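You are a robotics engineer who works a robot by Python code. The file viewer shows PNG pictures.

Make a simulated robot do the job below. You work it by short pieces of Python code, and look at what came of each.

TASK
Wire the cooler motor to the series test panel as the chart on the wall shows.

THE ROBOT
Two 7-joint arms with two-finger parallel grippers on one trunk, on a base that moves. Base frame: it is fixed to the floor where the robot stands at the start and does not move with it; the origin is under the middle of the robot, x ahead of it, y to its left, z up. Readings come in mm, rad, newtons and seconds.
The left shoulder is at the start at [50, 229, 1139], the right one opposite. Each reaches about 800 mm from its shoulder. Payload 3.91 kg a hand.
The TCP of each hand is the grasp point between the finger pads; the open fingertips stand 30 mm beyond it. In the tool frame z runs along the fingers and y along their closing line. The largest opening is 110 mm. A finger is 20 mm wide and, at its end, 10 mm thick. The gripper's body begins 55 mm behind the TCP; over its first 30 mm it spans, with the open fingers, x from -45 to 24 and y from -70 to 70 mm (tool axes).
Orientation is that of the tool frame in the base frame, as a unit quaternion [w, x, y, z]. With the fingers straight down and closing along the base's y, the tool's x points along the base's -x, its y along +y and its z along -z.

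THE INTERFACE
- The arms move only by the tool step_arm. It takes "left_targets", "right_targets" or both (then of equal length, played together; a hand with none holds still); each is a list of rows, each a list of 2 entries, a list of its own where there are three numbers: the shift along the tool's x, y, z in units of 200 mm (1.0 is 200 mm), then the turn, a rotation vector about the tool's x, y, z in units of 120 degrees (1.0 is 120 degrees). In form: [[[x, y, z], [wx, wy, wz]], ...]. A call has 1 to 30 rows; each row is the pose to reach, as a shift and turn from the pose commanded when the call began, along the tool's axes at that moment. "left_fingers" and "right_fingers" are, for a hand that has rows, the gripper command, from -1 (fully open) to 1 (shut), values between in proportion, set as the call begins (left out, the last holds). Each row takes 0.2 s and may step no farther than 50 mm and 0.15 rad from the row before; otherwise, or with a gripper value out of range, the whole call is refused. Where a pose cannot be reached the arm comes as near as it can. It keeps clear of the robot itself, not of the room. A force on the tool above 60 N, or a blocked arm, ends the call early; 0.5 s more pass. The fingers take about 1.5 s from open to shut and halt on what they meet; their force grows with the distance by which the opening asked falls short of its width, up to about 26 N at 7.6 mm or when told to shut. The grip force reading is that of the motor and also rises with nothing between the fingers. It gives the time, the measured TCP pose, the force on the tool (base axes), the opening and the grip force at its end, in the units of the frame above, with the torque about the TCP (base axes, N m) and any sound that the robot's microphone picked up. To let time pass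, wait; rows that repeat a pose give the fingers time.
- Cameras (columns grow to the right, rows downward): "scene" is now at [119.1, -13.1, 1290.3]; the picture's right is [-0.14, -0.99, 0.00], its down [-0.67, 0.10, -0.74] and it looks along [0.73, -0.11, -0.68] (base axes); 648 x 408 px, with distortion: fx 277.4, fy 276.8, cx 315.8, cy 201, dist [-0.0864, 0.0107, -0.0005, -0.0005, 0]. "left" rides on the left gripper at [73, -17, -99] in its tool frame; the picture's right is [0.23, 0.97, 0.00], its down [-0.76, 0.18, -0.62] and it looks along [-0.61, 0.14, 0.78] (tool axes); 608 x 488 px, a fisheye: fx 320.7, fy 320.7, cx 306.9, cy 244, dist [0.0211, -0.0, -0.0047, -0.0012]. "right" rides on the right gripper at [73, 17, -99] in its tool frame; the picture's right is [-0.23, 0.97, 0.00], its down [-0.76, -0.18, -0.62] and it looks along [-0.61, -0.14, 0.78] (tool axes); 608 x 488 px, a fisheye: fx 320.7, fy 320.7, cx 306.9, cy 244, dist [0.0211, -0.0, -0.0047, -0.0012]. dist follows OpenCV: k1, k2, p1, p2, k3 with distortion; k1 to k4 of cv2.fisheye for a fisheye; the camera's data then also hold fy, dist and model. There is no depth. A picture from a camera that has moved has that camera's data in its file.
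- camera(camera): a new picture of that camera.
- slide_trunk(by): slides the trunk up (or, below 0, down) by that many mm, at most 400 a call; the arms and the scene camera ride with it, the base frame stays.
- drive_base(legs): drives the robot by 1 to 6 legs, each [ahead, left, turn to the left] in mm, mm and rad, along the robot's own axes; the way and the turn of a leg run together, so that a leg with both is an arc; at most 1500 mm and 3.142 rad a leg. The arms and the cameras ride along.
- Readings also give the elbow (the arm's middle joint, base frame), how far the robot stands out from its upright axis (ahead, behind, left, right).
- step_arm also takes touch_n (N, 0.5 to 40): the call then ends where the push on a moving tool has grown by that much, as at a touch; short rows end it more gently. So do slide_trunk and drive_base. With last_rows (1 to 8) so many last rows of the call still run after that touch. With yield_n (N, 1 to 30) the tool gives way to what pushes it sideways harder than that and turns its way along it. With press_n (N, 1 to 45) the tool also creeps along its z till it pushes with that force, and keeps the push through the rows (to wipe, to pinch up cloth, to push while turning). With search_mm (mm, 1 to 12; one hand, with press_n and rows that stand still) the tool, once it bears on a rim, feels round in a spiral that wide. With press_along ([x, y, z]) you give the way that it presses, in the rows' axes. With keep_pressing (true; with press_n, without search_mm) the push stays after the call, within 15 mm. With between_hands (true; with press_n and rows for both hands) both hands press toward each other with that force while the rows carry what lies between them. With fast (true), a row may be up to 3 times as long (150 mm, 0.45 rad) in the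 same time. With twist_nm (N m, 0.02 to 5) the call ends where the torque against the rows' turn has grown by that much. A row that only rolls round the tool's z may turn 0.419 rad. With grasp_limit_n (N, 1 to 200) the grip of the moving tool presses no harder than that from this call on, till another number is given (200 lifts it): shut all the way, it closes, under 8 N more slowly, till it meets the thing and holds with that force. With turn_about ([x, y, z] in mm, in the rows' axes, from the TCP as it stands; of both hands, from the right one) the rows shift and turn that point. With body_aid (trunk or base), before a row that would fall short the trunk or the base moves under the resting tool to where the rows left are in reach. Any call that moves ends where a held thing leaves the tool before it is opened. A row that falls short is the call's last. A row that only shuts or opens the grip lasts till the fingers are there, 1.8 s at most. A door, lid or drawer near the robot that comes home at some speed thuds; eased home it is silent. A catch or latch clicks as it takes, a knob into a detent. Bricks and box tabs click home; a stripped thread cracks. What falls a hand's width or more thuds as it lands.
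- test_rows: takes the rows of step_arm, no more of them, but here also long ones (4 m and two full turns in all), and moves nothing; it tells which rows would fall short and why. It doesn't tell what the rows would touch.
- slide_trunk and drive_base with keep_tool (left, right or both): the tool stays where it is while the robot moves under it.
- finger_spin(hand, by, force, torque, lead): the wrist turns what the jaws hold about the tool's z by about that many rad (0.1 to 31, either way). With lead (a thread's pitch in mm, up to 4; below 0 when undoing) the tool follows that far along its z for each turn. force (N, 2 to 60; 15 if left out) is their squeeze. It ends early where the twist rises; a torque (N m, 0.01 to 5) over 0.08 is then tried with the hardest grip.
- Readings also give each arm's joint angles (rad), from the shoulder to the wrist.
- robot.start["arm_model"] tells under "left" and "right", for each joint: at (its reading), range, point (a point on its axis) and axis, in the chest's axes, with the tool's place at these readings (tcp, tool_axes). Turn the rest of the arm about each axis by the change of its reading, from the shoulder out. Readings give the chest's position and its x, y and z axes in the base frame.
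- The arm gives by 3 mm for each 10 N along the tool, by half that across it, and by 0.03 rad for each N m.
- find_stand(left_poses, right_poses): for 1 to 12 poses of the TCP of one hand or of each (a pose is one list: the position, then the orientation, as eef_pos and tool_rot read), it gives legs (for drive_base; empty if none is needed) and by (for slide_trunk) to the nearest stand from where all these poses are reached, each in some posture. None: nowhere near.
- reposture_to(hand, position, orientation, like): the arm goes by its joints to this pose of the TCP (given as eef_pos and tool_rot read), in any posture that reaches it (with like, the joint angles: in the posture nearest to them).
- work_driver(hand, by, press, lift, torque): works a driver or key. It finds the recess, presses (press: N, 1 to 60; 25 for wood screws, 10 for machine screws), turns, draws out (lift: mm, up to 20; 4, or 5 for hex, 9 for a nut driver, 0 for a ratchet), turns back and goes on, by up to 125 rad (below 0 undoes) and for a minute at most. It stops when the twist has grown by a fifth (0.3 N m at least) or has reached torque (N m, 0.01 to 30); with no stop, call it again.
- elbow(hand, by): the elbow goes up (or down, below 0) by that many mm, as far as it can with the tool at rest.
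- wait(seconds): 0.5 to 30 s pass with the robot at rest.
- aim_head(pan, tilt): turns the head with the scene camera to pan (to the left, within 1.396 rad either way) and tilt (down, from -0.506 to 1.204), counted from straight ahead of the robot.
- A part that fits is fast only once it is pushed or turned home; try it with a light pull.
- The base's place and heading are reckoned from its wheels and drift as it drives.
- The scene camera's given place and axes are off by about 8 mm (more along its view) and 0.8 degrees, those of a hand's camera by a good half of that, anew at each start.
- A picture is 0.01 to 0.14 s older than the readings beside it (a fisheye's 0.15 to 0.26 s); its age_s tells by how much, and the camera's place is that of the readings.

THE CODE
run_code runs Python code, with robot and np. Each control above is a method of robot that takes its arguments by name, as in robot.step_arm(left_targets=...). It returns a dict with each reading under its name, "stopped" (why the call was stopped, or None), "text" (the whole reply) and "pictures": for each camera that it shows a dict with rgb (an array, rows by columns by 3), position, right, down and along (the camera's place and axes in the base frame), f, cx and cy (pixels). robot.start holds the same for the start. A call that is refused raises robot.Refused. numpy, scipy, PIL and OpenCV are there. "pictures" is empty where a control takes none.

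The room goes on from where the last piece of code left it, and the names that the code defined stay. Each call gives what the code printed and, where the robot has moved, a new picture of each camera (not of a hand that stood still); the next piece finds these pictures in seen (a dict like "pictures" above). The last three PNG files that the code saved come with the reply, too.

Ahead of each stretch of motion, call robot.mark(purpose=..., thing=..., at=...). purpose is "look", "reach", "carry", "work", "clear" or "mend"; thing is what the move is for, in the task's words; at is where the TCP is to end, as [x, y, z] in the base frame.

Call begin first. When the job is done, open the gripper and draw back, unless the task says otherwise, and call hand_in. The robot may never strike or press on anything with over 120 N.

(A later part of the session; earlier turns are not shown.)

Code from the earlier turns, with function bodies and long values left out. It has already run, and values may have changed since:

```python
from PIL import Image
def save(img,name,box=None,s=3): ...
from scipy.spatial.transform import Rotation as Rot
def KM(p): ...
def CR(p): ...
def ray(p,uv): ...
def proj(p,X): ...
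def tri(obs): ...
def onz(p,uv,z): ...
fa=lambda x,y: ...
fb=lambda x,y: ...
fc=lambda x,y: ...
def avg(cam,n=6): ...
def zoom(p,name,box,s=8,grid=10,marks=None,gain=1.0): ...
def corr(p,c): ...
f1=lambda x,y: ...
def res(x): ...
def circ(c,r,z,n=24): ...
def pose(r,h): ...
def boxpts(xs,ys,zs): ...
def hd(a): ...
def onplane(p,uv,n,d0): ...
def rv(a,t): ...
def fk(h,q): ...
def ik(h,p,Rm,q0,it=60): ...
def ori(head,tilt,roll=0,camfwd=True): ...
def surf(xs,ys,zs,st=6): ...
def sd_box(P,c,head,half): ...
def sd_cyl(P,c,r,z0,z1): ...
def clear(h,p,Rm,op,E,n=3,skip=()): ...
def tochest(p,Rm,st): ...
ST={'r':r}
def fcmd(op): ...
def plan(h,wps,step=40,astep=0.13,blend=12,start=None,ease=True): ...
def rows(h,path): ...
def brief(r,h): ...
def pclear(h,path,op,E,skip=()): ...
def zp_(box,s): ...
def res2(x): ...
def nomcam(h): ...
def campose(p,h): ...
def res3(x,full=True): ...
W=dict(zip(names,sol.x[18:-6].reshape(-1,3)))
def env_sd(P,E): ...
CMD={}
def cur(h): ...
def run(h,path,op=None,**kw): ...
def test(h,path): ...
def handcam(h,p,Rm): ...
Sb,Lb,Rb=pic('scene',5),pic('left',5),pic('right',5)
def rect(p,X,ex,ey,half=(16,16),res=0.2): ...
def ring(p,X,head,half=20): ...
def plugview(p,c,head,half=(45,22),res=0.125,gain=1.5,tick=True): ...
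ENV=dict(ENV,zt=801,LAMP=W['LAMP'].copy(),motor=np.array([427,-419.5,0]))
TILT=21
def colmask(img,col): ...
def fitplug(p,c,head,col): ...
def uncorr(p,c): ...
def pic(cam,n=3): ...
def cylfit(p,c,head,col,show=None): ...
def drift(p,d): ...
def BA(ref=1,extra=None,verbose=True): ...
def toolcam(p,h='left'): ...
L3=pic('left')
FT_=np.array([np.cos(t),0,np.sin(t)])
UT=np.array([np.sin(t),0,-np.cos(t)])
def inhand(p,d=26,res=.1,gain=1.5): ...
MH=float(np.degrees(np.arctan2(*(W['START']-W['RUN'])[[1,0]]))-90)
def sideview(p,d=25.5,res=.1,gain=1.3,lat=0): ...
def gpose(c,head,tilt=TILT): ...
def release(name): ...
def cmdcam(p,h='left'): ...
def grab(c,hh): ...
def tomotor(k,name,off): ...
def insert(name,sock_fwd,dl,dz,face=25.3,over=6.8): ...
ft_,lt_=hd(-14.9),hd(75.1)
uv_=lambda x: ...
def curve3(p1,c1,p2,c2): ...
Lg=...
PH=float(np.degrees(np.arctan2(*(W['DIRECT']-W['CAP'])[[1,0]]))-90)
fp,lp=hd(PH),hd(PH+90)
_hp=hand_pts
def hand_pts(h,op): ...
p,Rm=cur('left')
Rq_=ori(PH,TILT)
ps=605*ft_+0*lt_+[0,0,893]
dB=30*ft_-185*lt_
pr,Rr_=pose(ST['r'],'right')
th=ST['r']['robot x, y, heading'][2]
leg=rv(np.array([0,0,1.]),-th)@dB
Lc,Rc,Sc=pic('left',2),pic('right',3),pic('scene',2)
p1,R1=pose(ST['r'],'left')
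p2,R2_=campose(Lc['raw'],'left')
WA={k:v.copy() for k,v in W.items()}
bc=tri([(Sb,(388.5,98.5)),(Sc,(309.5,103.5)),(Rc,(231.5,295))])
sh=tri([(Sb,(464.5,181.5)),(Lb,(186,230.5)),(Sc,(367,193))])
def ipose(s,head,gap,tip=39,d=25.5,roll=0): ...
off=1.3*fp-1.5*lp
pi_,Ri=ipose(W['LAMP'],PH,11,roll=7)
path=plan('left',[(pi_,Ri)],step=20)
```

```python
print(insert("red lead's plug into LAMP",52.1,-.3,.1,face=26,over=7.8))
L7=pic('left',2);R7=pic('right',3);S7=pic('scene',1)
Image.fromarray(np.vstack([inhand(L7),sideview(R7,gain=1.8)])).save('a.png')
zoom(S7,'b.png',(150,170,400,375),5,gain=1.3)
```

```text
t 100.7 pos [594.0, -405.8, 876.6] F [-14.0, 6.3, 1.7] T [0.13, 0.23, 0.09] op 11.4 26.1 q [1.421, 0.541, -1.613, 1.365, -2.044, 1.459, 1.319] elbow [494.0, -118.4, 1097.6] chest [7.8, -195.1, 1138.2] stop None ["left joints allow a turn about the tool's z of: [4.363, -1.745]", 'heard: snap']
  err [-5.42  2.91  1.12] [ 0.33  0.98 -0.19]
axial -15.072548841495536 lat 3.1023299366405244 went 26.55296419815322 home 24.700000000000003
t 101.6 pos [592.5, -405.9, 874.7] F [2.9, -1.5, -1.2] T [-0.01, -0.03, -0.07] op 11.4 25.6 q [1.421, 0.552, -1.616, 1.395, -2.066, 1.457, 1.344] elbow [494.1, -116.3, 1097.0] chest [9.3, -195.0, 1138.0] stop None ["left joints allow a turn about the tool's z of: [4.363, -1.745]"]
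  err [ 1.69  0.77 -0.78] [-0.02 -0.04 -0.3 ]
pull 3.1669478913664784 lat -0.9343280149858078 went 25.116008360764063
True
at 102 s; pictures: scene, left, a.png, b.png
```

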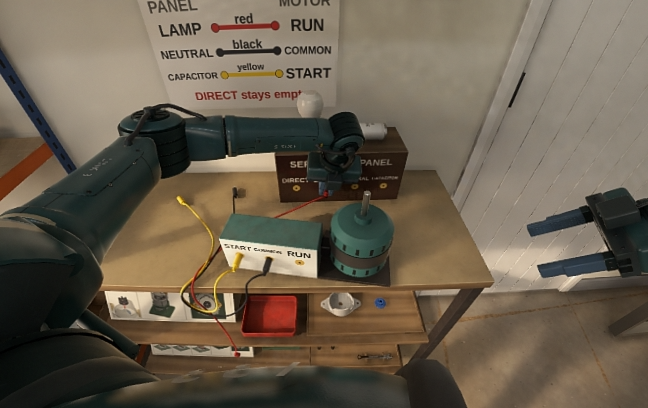

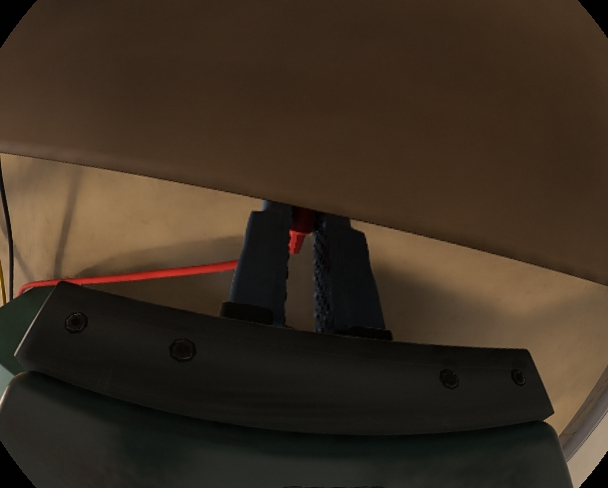

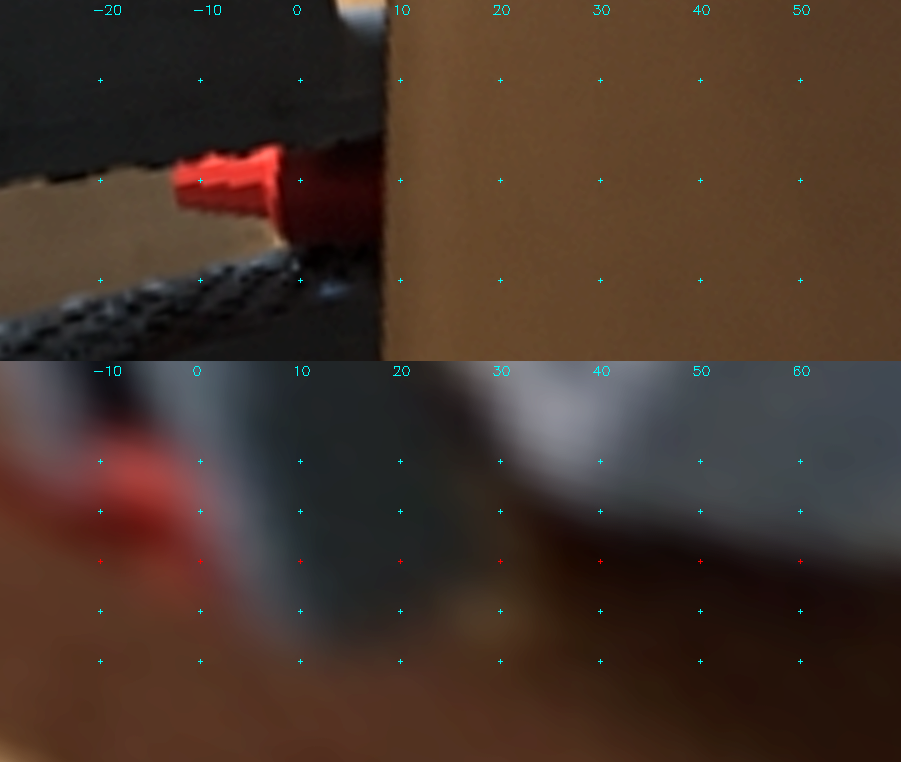

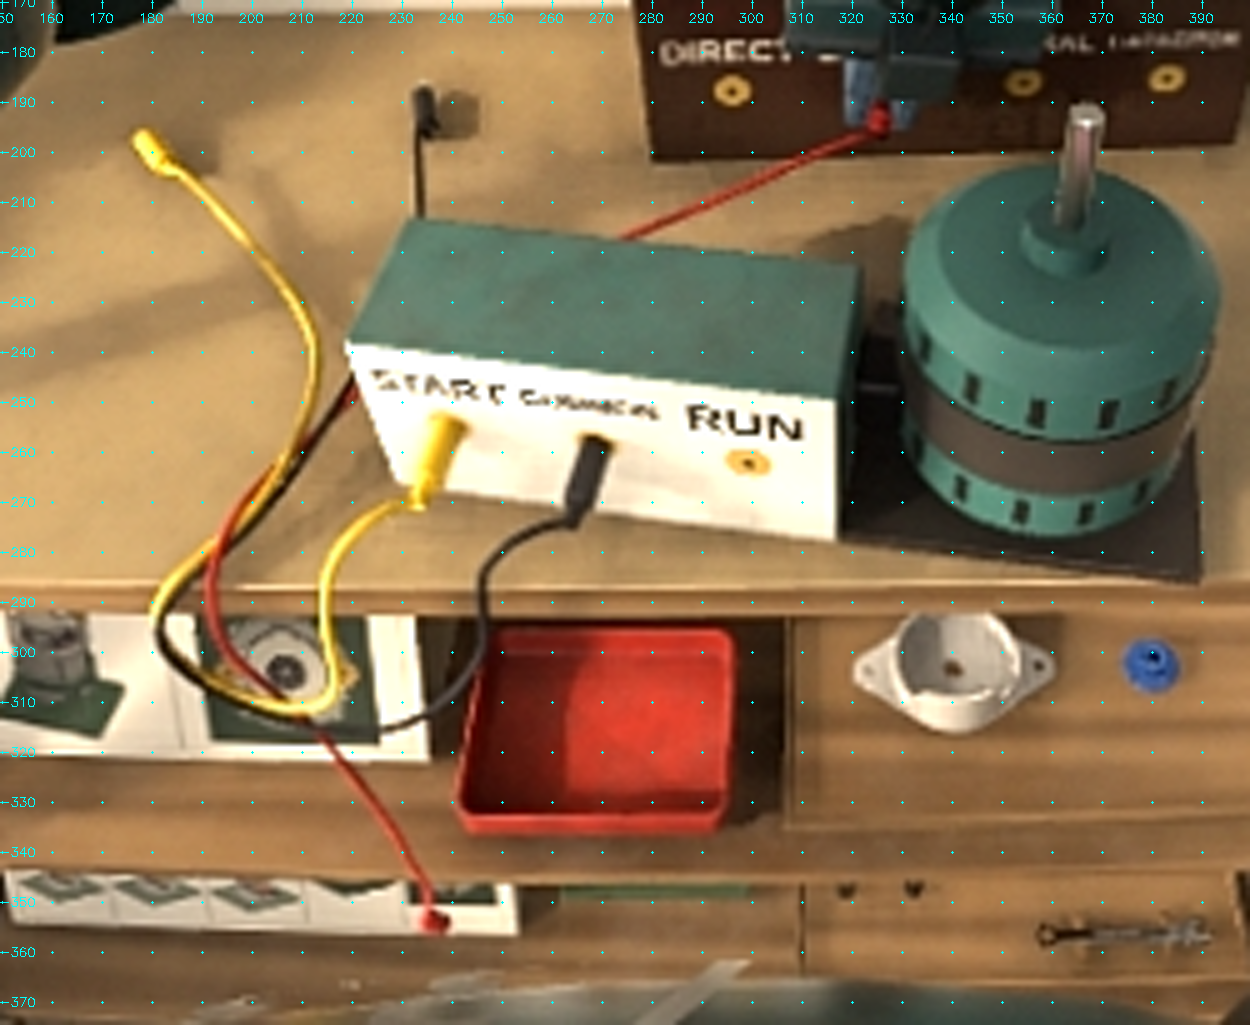

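```python
c,hh=cylfit(S7,onz(S7,(234.6,190.8),805.5),-5,'blk');print(c,hh,uv_(c))
cy,hy=cylfit(S7,onz(S7,(179.3,199.3),805.5),0,'yel');print(cy,hy)
pg,Rg=gpose(c,hh);pre=pg-40*Rg[:,2];p,Rm=cur('left')
path=plan('left',[(p-15*fp+[0,0,32],Rm),(p-22*fp+70*lp+[0,0,42],ori(PH,TILT)),(p-18*fp+190*lp+[0,0,35],ori(PH,TILT)),(pre,Rg)],step=32,blend=10);pclear('left',path,30,ENV);print(clear('left',pg,Rg,30,ENV,4))
if test('left',path) and abs(hh)<40:
    release("red lead's plug in LAMP")
    robot.mark(purpose="reach",thing="black lead's plug",at=pg.tolist())
    r=run('left',path)
    L1=pic('left',2);Image.fromarray(plugview(cmdcam(L1),c,hh,res=.1)).save('a.png')
```

```text
[ 708.61 -187.87  805.5 ] 17.277467680275766 [733.09   0.66 805.5 ]
[722.64 -38.34 805.5 ] 26.21588940529994
13 rows; clear [(11.6, 'fing', 'panel', 0), (15.8, 'cam', 'bulb', 0), (28.0, 'body', 'panel', 0), (32.3, 'body', 'motor', 0), (38.4, 'fing', 'table', 12)]
[(1.0, 'fing', 'table'), (32.4, 'body', 'panel'), (52.3, 'wrist', 'panel'), (67.8, 'body', 'table')]
every row is in reach
t 103.1 pos [591.6, -407.1, 874.8] F [-0.1, -0.3, -0.2] T [-0.03, -0.04, 0.0] op 30.6 0.1 q [1.421, 0.55, -1.614, 1.391, -2.058, 1.457, 1.337] elbow [494.1, -113.6, 1097.3] chest [7.0, -195.8, 1139.1] stop None ["left joints allow a turn about the tool's z of: [4.363, -1.745]"]
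  err [-0.38 -0.15 -0.68] [ 0.16  0.31 -0.36]
t 106.2 pos [684.0, -194.1, 869.5] F [0.5, 0.2, -0.5] T [-0.05, -0.01, 0.04] op 30.6 0.1 q [1.358, 1.082, -1.564, 1.546, -2.04, 1.367, 1.541] elbow [488.4, 47.0, 1103.8] chest [8.4, -195.6, 1137.2] stop None ["left joints allow a turn about the tool's z of: [4.538, -1.396]"]
  err [0.06 1.44 0.56] [ 0.1   0.03 -0.17]
at 106 s; pictures: scene, left, a.png
```

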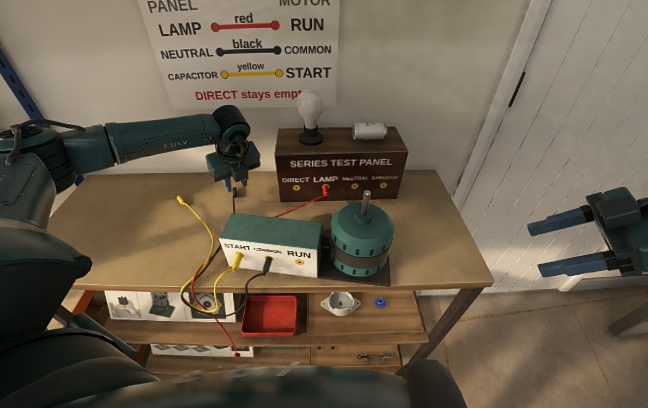

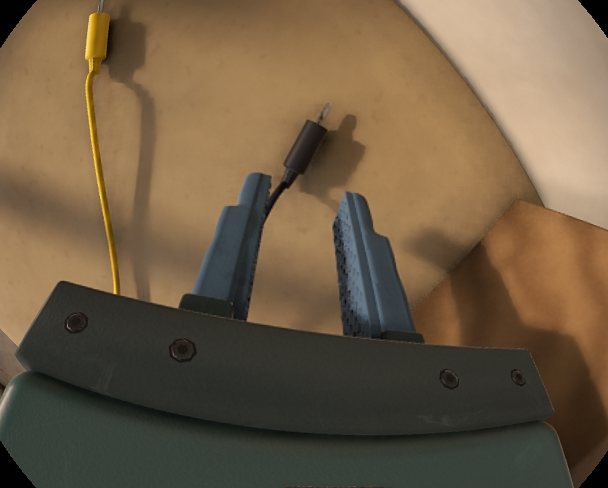

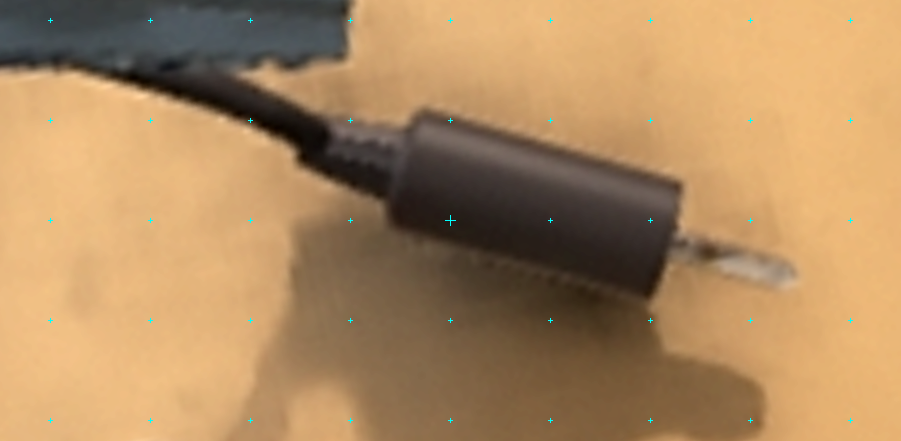

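```python
c=c+8.7*hd(hh)+1.8*hd(hh+90);hh-=16
cy,hy=cylfit(cmdcam(L1),onz(cmdcam(L1),(97.5,35),805.5),15,'yel');print(cy,hy)
Lg=grab(c,hh);Image.fromarray(np.vstack([inhand(L3),inhand(Lg)])).save('a.png')
```

```text
[721.09 -43.45 805.5 ] 28.12264227045844
t 107.6 pos [705.0, -182.9, 832.6] F [0.5, 0.2, 0.5] T [0.03, 0.03, 0.03] op 30.6 0.0 q [1.302, 1.107, -1.609, 1.459, -2.019, 1.134, 1.215] elbow [480.7, 56.2, 1094.5] chest [7.5, -195.5, 1140.0] stop None ["left joints allow a turn about the tool's z of: [4.189, -1.745]"]
  err [0.11 0.92 1.  ] [0.11 0.14 0.03]
t 108.3 pos [703.6, -183.3, 832.7] F [-0.2, -0.3, -0.8] T [0.0, -0.01, 0.0] op 11.5 26.1 q [1.3, 1.107, -1.609, 1.463, -2.021, 1.134, 1.218] elbow [480.7, 56.2, 1094.5] chest [7.5, -195.5, 1140.0] stop None ["left joints allow a turn about the tool's z of: [4.189, -1.745]"]
  err [-1.29  0.52  1.1 ] [0.11 0.14 0.03]
at 108 s; pictures: scene, left, a.png
```

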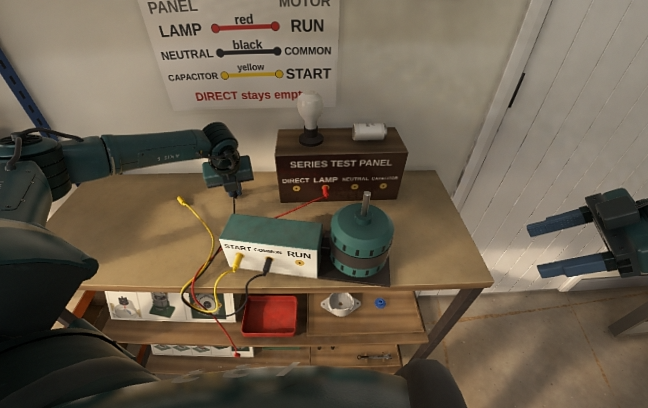

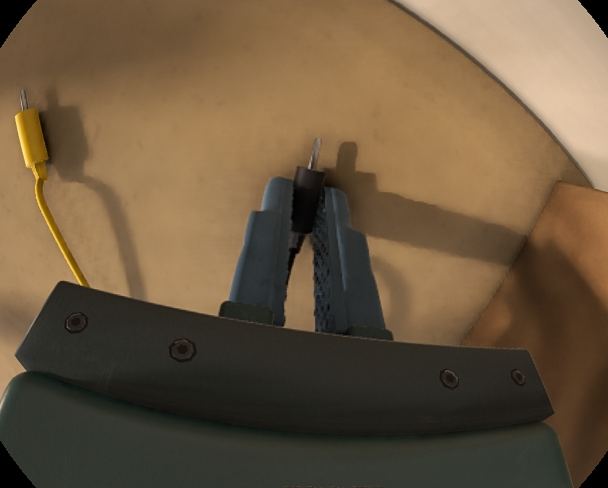

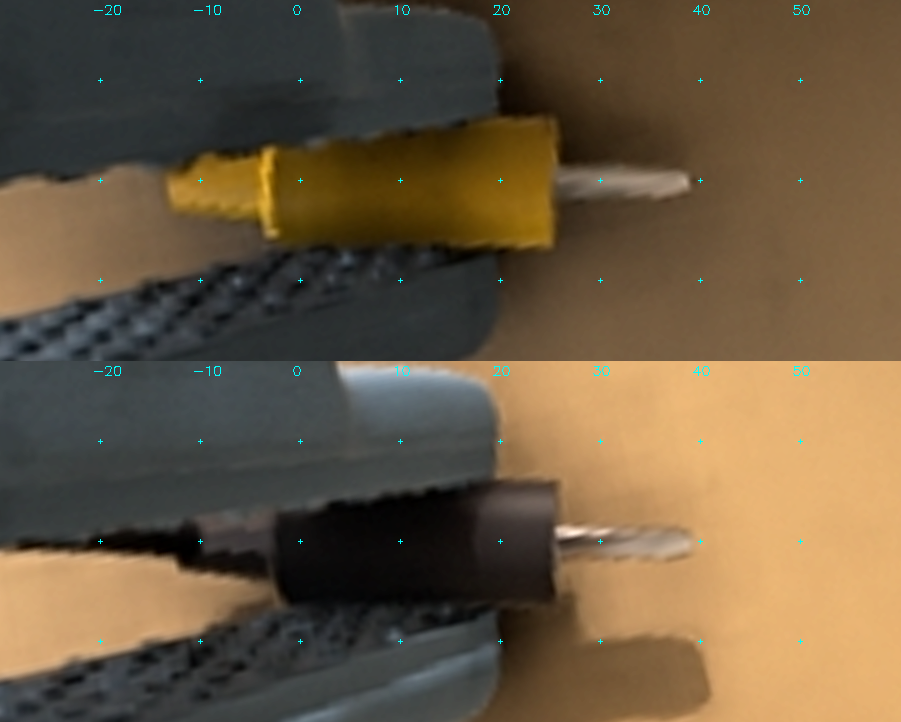

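```python
def topanel(k,name,first):
    pi_,Ri=ipose(W[k]+.6*fp,PH,9)
    p,Rm=cur('left');e=ipose(W['DIRECT'],PH,16)[0]+[0,0,30]
    p1=plan('left',[(p+[-8,0,45],Rm)]+first+[(e+110*lp+10*fp,Ri),(e,Ri)],step=32,blend=14);pclear('left',p1[1:],13,ENV)
    p2=plan('left',[(pi_+30*lp-4*fp+[0,0,27],Ri),(pi_,Ri)],step=12,blend=8,start=p1[-1],ease=False);pclear('left',p2,13,ENV)
    if test('left',(p1+p2)[-30:]):
        robot.mark(purpose="carry",thing=name,at=(pi_+22.5*fp).tolist());r=run('left',p1)
        if not r['stopped'] and np.linalg.norm(r['left_force'])<4: r=run('left',p2,touch_n=5)
        return r
r=topanel('NEUTRAL',"black lead's plug to NEUTRAL",[])
L4,R4,S4=pic('left',2),pic('right',4),pic('scene',1)
Image.fromarray(np.vstack([inhand(Lg),inhand(L4,gain=1.7),sideview(R4,gain=1.8)])).save('a.png')
zoom(S4,'b.png',(150,170,400,375),5,gain=1.3)
```

```text
9 rows; clear [(29.1, 'fing', 'panel', 5), (34.9, 'fing', 'table', 0), (35.0, 'body', 'panel', 3), (49.6, 'cam', 'bulb', 8), (52.5, 'body', 'box', 3)]
14 rows; clear [(10.4, 'body', 'motor', 13), (27.2, 'fing', 'panel', 13), (31.0, 'cam', 'bulb', 4), (41.5, 'cam', 'panel', 13), (42.4, 'fing', 'motor', 13)]
every row is in reach
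t 110.7 pos [579.7, -324.4, 904.4] F [-0.4, 0.9, -0.4] T [0.02, 0.01, -0.01] op 11.4 26.3 q [1.424, 0.894, -1.555, 1.787, -2.044, 1.422, 1.401] elbow [499.8, -11.2, 1109.5] chest [7.5, -195.8, 1138.1] stop None ["left joints allow a turn about the tool's z of: [4.538, -1.745]"]
  err [-0.61  2.12 -1.26] [-0.1   0.02 -0.05]
t 117.4 pos [552.8, -468.4, 875.0] F [-0.9, 0.4, -0.3] T [0.01, 0.02, 0.01] op 11.4 25.5 q [1.396, 0.419, -1.576, 1.337, -2.075, 1.401, 1.443] elbow [482.1, -153.7, 1087.6] chest [7.4, -195.8, 1138.5] stop None ["left joints allow a turn about the tool's z of: [4.538, -1.92]"]
  err [-1.52  1.88 -0.58] [-0.1   0.02 -0.05]
at 117 s; pictures: scene, left, a.png, b.png
```

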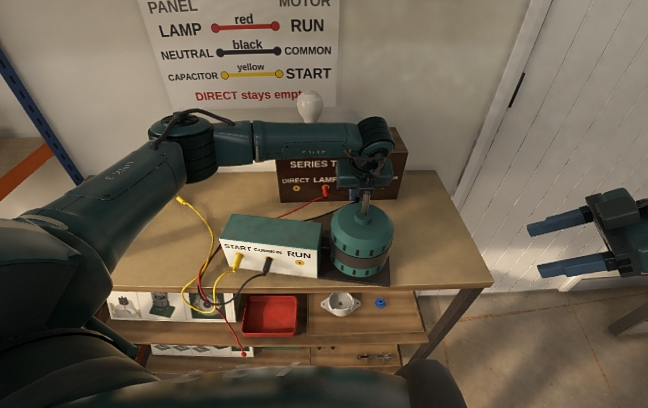

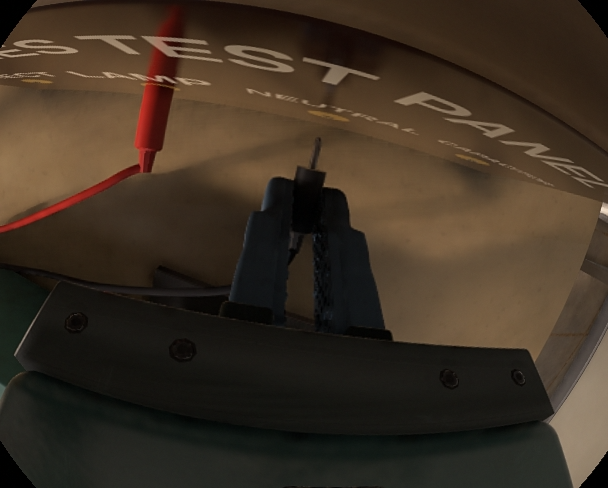

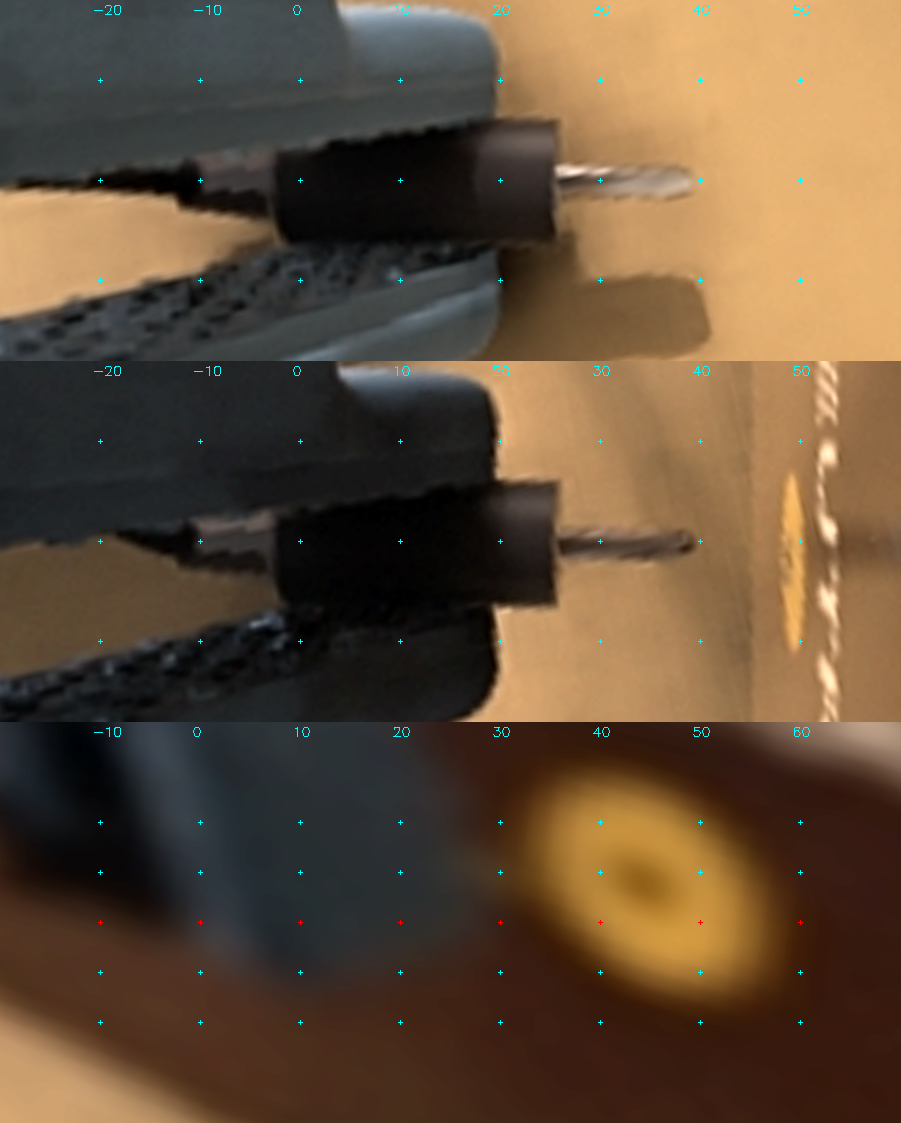

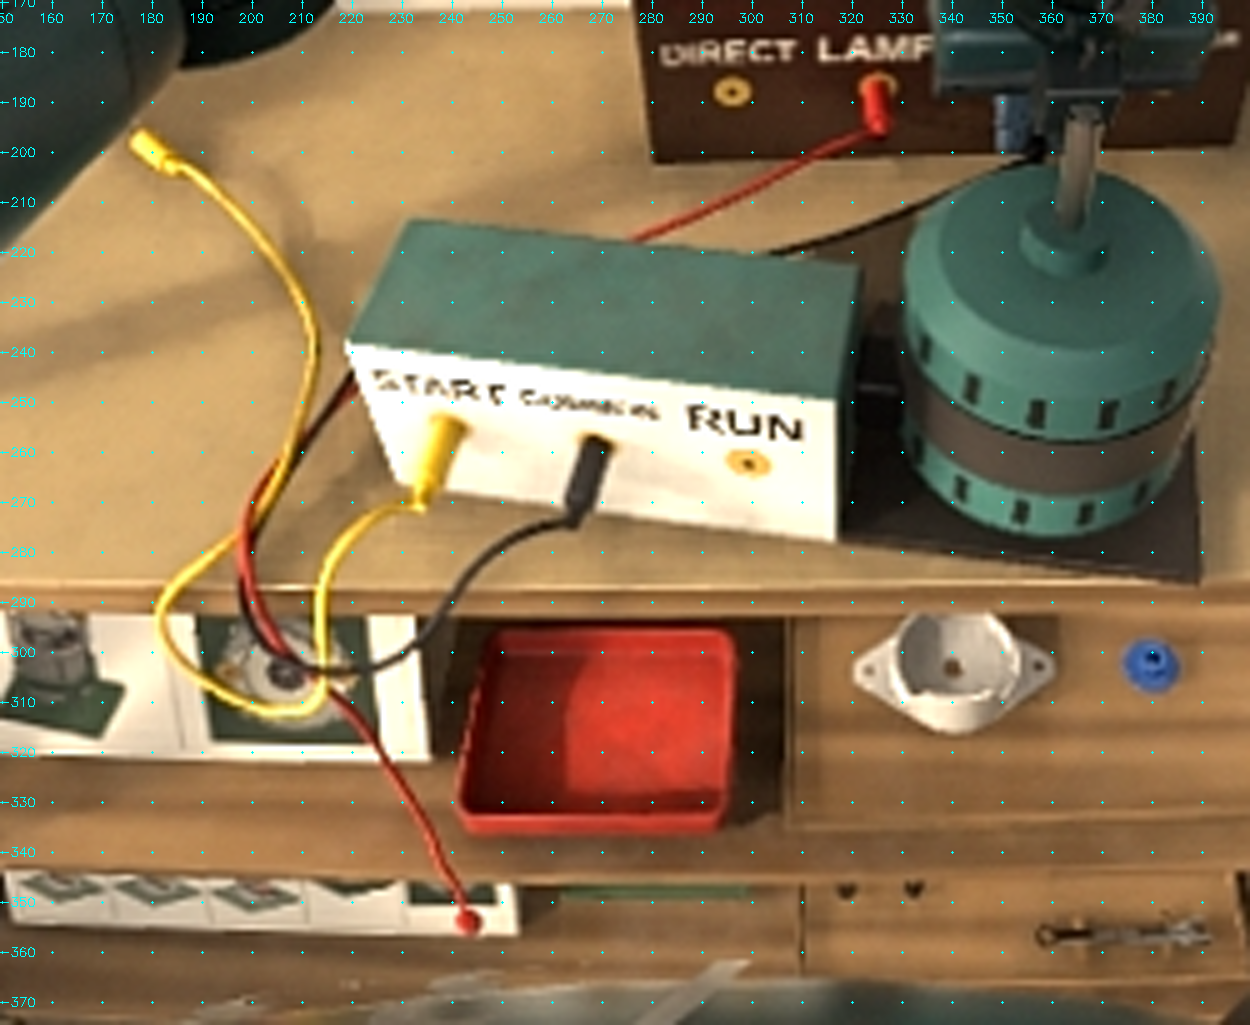

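```python
ok=insert("black lead's plug into NEUTRAL",49.3,-1.6,.4,face=25.7,over=7.5);print(ok)
L7=pic('left',2);S7=pic('scene',1)
Image.fromarray(inhand(L7)).save('a.png')
```

```text
t 119.8 pos [577.2, -476.4, 874.9] F [-11.8, 8.6, 1.9] T [0.19, 0.19, 0.21] op 11.4 26.3 q [1.4, 0.377, -1.564, 1.19, -2.044, 1.377, 1.337] elbow [476.2, -162.7, 1088.2] chest [6.4, -194.7, 1139.0] stop None ["left joints allow a turn about the tool's z of: [4.363, -1.745]", 'heard: snap']
  err [-5.66  2.26 -1.08] [ 0.6   0.75 -0.18]
axial -13.459474821945903 lat 5.660612821718535 went 23.67530761298888 home 22.2
t 120.7 pos [576.2, -475.1, 874.8] F [3.7, 0.4, -0.7] T [0.05, -0.08, 0.06] op 11.4 26.3 q [1.4, 0.387, -1.567, 1.222, -2.065, 1.374, 1.361] elbow [477.9, -162.7, 1086.7] chest [7.7, -194.3, 1138.0] stop None ["left joints allow a turn about the tool's z of: [4.363, -1.745]"]
  err [ 1.19  1.71 -1.18] [ 0.12 -0.25 -0.13]
pull 3.5092817534908987 lat 1.2389275905458903 went 22.403514925418847
True
at 121 s; pictures: scene, left, a.png
```

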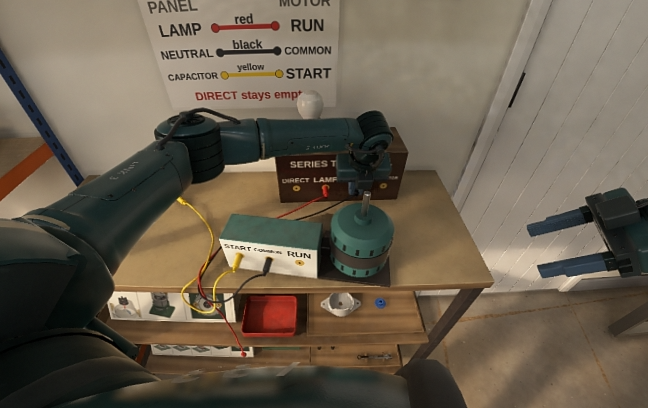

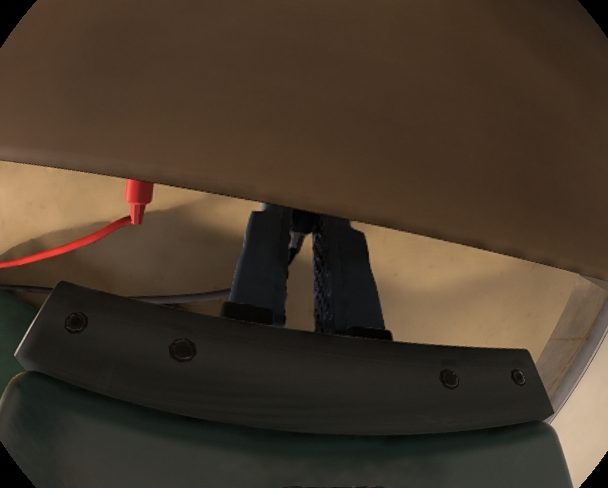

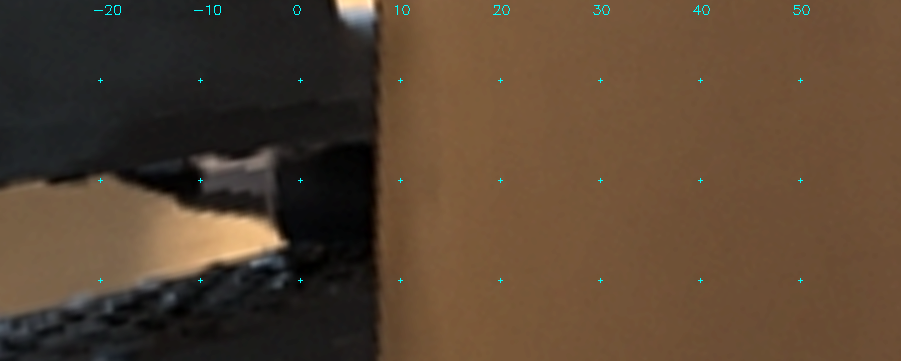

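```python
c,hh=cy,hy+3
pg,Rg=gpose(c,hh);pre=pg-40*Rg[:,2];p,Rm=cur('left')
path=plan('left',[(p-14*fp+[0,0,50],Rm),(p-28*fp+70*lp+[0,0,58],Rm),(p-25*fp+270*lp+[0,0,50],Rm),(pre,Rg)],step=38,blend=10);pclear('left',path,30,ENV)
if test('left',path):
    release("black lead's plug in NEUTRAL")
    robot.mark(purpose="reach",thing="yellow lead's free plug",at=pg.tolist())
    r=run('left',path)
    L1=pic('left',2);c,hh=cylfit(cmdcam(L1),c,hh,'yel');print(c,hh);Image.fromarray(plugview(cmdcam(L1),c,hh,res=.1)).save('a.png')
```

```text
17 rows; clear [(9.4, 'fing', 'panel', 0), (26.0, 'body', 'panel', 0), (32.7, 'cam', 'cap', 0), (32.8, 'body', 'motor', 0), (38.4, 'fing', 'table', 16)]
every row is in reach
t 121.5 pos [574.3, -476.2, 876.2] F [-0.1, -0.8, 0.6] T [0.04, -0.03, 0.01] op 30.3 0.0 q [1.4, 0.387, -1.566, 1.222, -2.058, 1.375, 1.358] elbow [477.9, -162.7, 1086.7] chest [8.1, -195.0, 1139.3] stop None ["left joints allow a turn about the tool's z of: [4.363, -1.745]"]
  err [-1.87  0.88  0.22] [ 0.08  0.23 -0.26]
t 125.4 pos [699.9, -56.3, 868.3] F [-0.4, 0.0, -0.3] T [-0.02, 0.0, 0.05] op 30.3 0.0 q [1.328, 1.367, -1.574, 1.573, -1.998, 1.307, 1.543] elbow [442.6, 122.6, 1119.3] chest [8.2, -195.0, 1139.8] stop None ["left joints allow a turn about the tool's z of: [4.538, -1.396]"]
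  err [ 0.93  0.5  -0.64] [ 0.23  0.26 -0.27]
[724.49 -40.43 805.5 ] 33.46842173432611
at 125 s; pictures: scene, left, a.png
```

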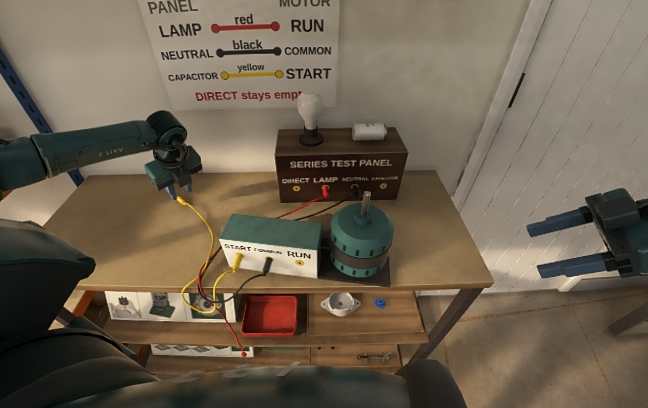

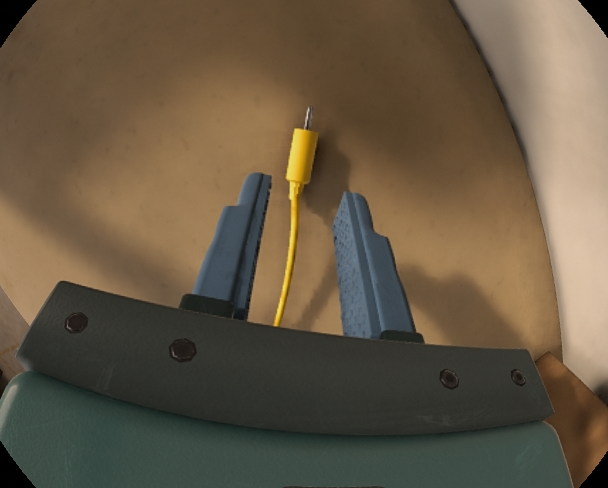

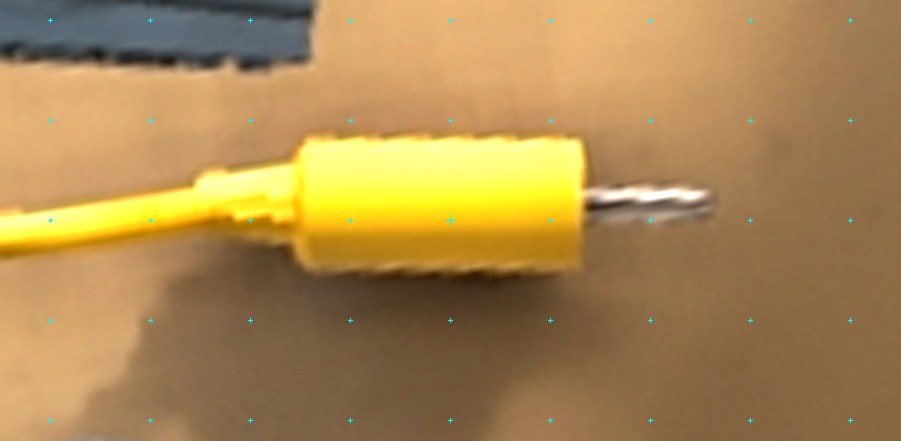

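```python
c=c-.6*hd(hh)+1.7*hd(hh+90)
Lg=grab(c,hh)
if 10.5<ST['r']['left_opening']<12.5:
    W['CAP']=W['CAP']-1.0*lp+[0,0,.2]
    r=topanel('CAP',"yellow lead's plug to CAPACITOR",[])
    L4,R4,S4=pic('left',2),pic('right',4),pic('scene',1)
    Image.fromarray(np.vstack([inhand(Lg),inhand(L4,gain=1.7),sideview(R4,gain=1.8)])).save('a.png')
    zoom(S4,'b.png',(150,170,420,375),5,gain=1.3)
```

```text
t 126.7 pos [713.3, -45.2, 832.6] F [-0.7, 0.1, -0.4] T [0.0, 0.02, -0.03] op 30.3 0.0 q [1.257, 1.314, -1.595, 1.45, -2.0, 1.211, 1.553] elbow [453.2, 115.3, 1110.2] chest [8.2, -195.0, 1139.8] stop None ["left joints allow a turn about the tool's z of: [4.538, -1.396]"]
  err [-0.16  0.49  1.  ] [ 0.25  0.05 -0.46]
t 127.5 pos [713.4, -45.2, 832.6] F [0.0, 0.4, 0.3] T [-0.01, -0.02, 0.01] op 11.5 26.4 q [1.257, 1.314, -1.595, 1.449, -2.0, 1.211, 1.552] elbow [453.2, 115.3, 1110.2] chest [8.2, -195.0, 1139.8] stop None ["left joints allow a turn about the tool's z of: [4.538, -1.396]"]
  err [-0.06  0.49  1.  ] [ 0.25  0.05 -0.46]
12 rows; clear [(29.3, 'fing', 'panel', 8), (36.0, 'fing', 'table', 0), (45.6, 'body', 'panel', 6), (49.6, 'cam', 'bulb', 11), (51.1, 'body', 'box', 6)]
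20 rows; clear [(24.6, 'body', 'motor', 9), (27.3, 'fing', 'panel', 19), (31.9, 'cam', 'bulb', 3), (41.8, 'cam', 'panel', 19), (42.7, 'cam', 'cap', 19)]
every row is in reach
t 130.4 pos [579.0, -324.1, 905.7] F [-0.3, 0.0, -1.6] T [0.02, 0.0, -0.05] op 11.4 25.7 q [1.436, 0.892, -1.569, 1.78, -2.039, 1.421, 1.398] elbow [501.3, -10.0, 1112.1] chest [8.3, -195.1, 1139.2] stop None ["left joints allow a turn about the tool's z of: [4.538, -1.745]"]
  err [-1.31  2.42  0.04] [ 0.18  0.1  -0.24]
t 140.0 pos [537.3, -540.8, 875.2] F [0.0, 0.0, -0.7] T [0.04, 0.01, -0.05] op 11.4 25.8 q [1.401, 0.155, -1.56, 1.004, -2.065, 1.388, 1.368] elbow [445.1, -223.3, 1088.0] chest [8.3, -195.0, 1139.2] stop None ["left joints allow a turn about the tool's z of: [4.363, -1.745]"]
  err [-0.04  0.98 -0.62] [ 0.2   0.1  -0.35]
at 141 s; pictures: scene, left, a.png, b.png
```

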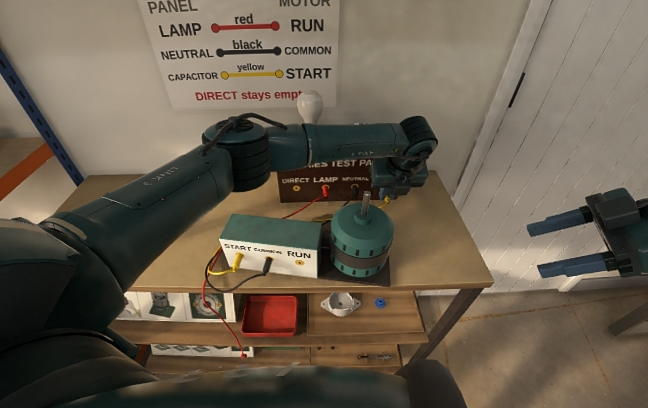

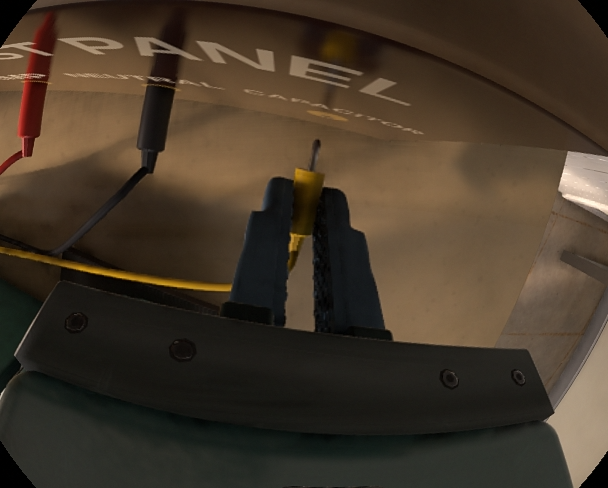

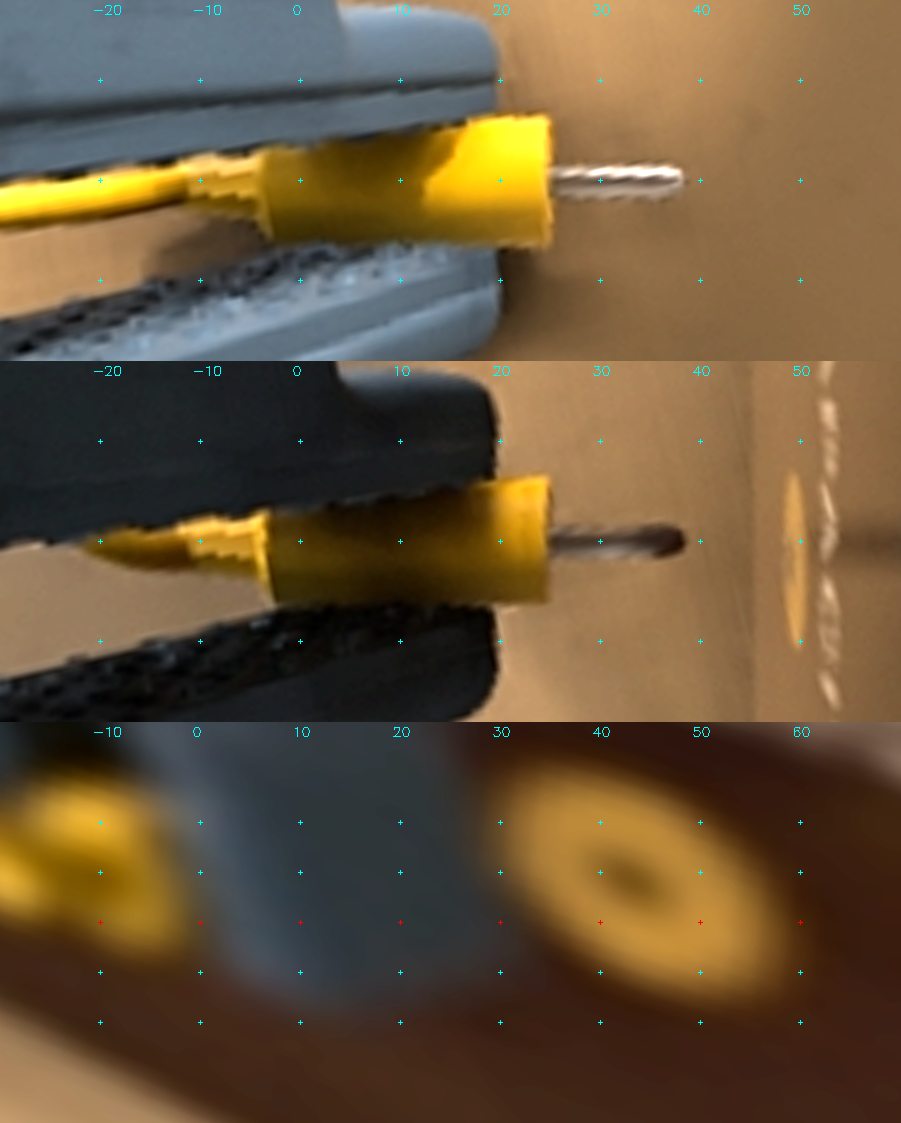

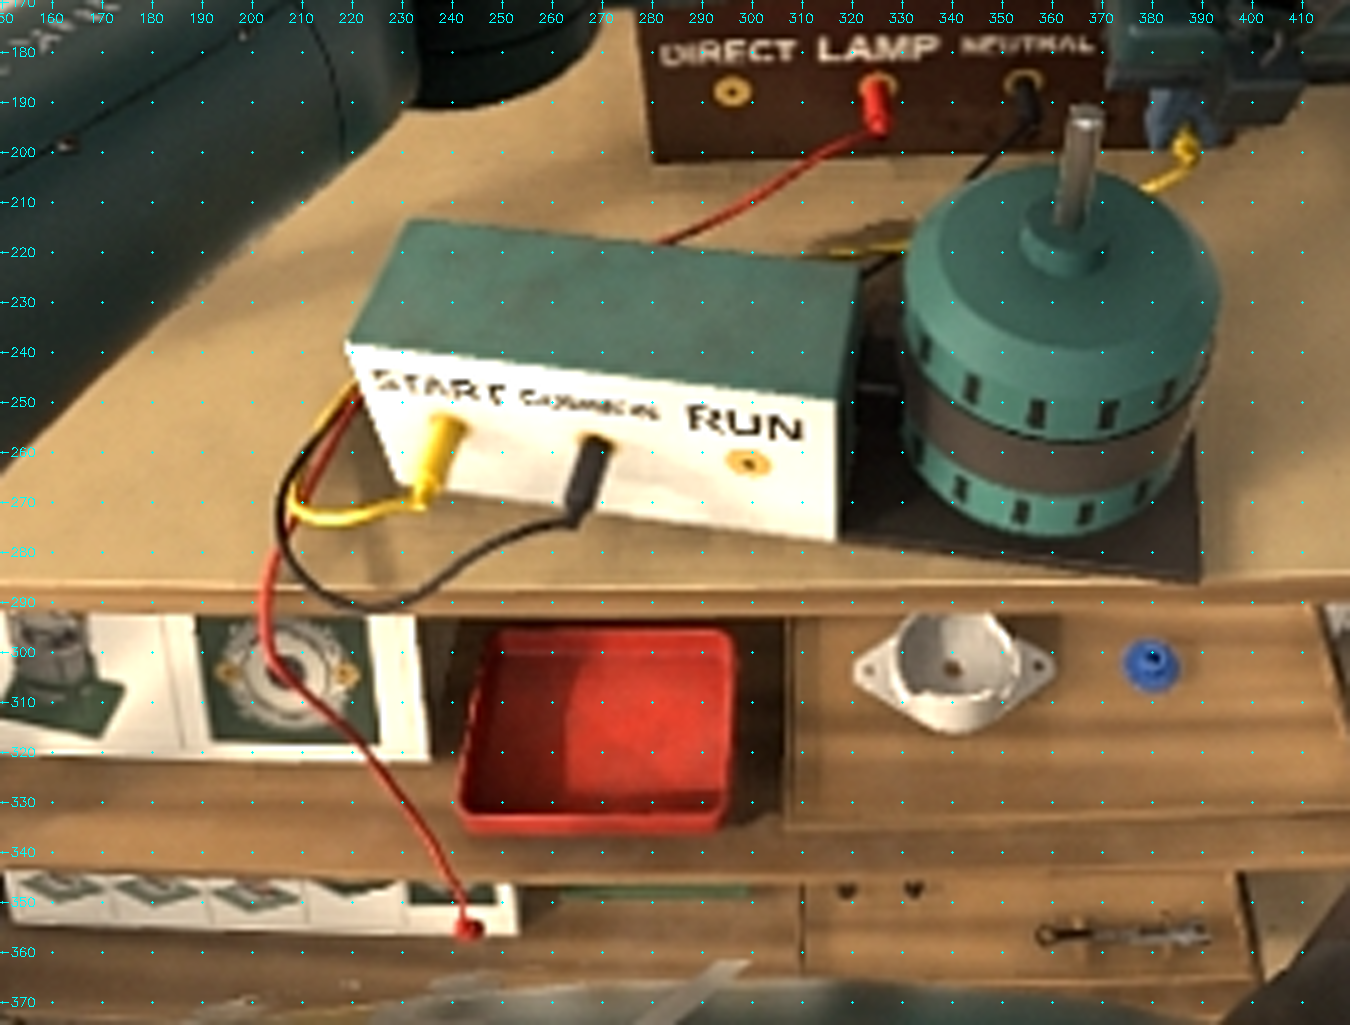

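```python
ok=insert("yellow lead's plug into CAPACITOR",49.5,-1.5,.2,face=25.0,over=7.5);print(ok)
L7=pic('left',2);S7=pic('scene',1);R7=pic('right',1)
Image.fromarray(inhand(L7)).save('a.png')
zoom(S7,'b.png',(170,235,290,370),9,gain=1.3)
zoom(R7,'c.png',(330,0,450,190),7,gain=1.5)
```

```text
t 143.1 pos [559.8, -547.5, 874.9] F [-10.2, 7.7, 0.9] T [0.17, 0.21, 0.1] op 11.4 25.9 q [1.403, 0.093, -1.546, 0.813, -2.035, 1.349, 1.244] elbow [435.6, -241.3, 1086.4] chest [6.3, -195.3, 1138.3] stop None ["left joints allow a turn about the tool's z of: [4.189, -1.745]", 'heard: snap']
  err [-6.97  2.77 -1.12] [ 0.68  0.63 -0.04]
axial -11.695565140799578 lat 5.15206327963018 went 23.177013979998645 home 23.1
t 144.0 pos [559.5, -547.4, 874.5] F [1.7, 2.3, 0.4] T [0.09, -0.02, 0.05] op 11.4 25.5 q [1.403, 0.105, -1.552, 0.845, -2.049, 1.347, 1.269] elbow [436.6, -241.0, 1089.5] chest [8.7, -195.6, 1139.6] stop None ["left joints allow a turn about the tool's z of: [4.189, -1.745]"]
  err [-0.26  1.21 -1.52] [ 0.16  0.1  -0.13]
pull 1.1264345421440474 lat 2.6289057081349894 went 22.862067698727728
True
at 144 s; pictures: scene, left, a.png, b.png, c.png
```

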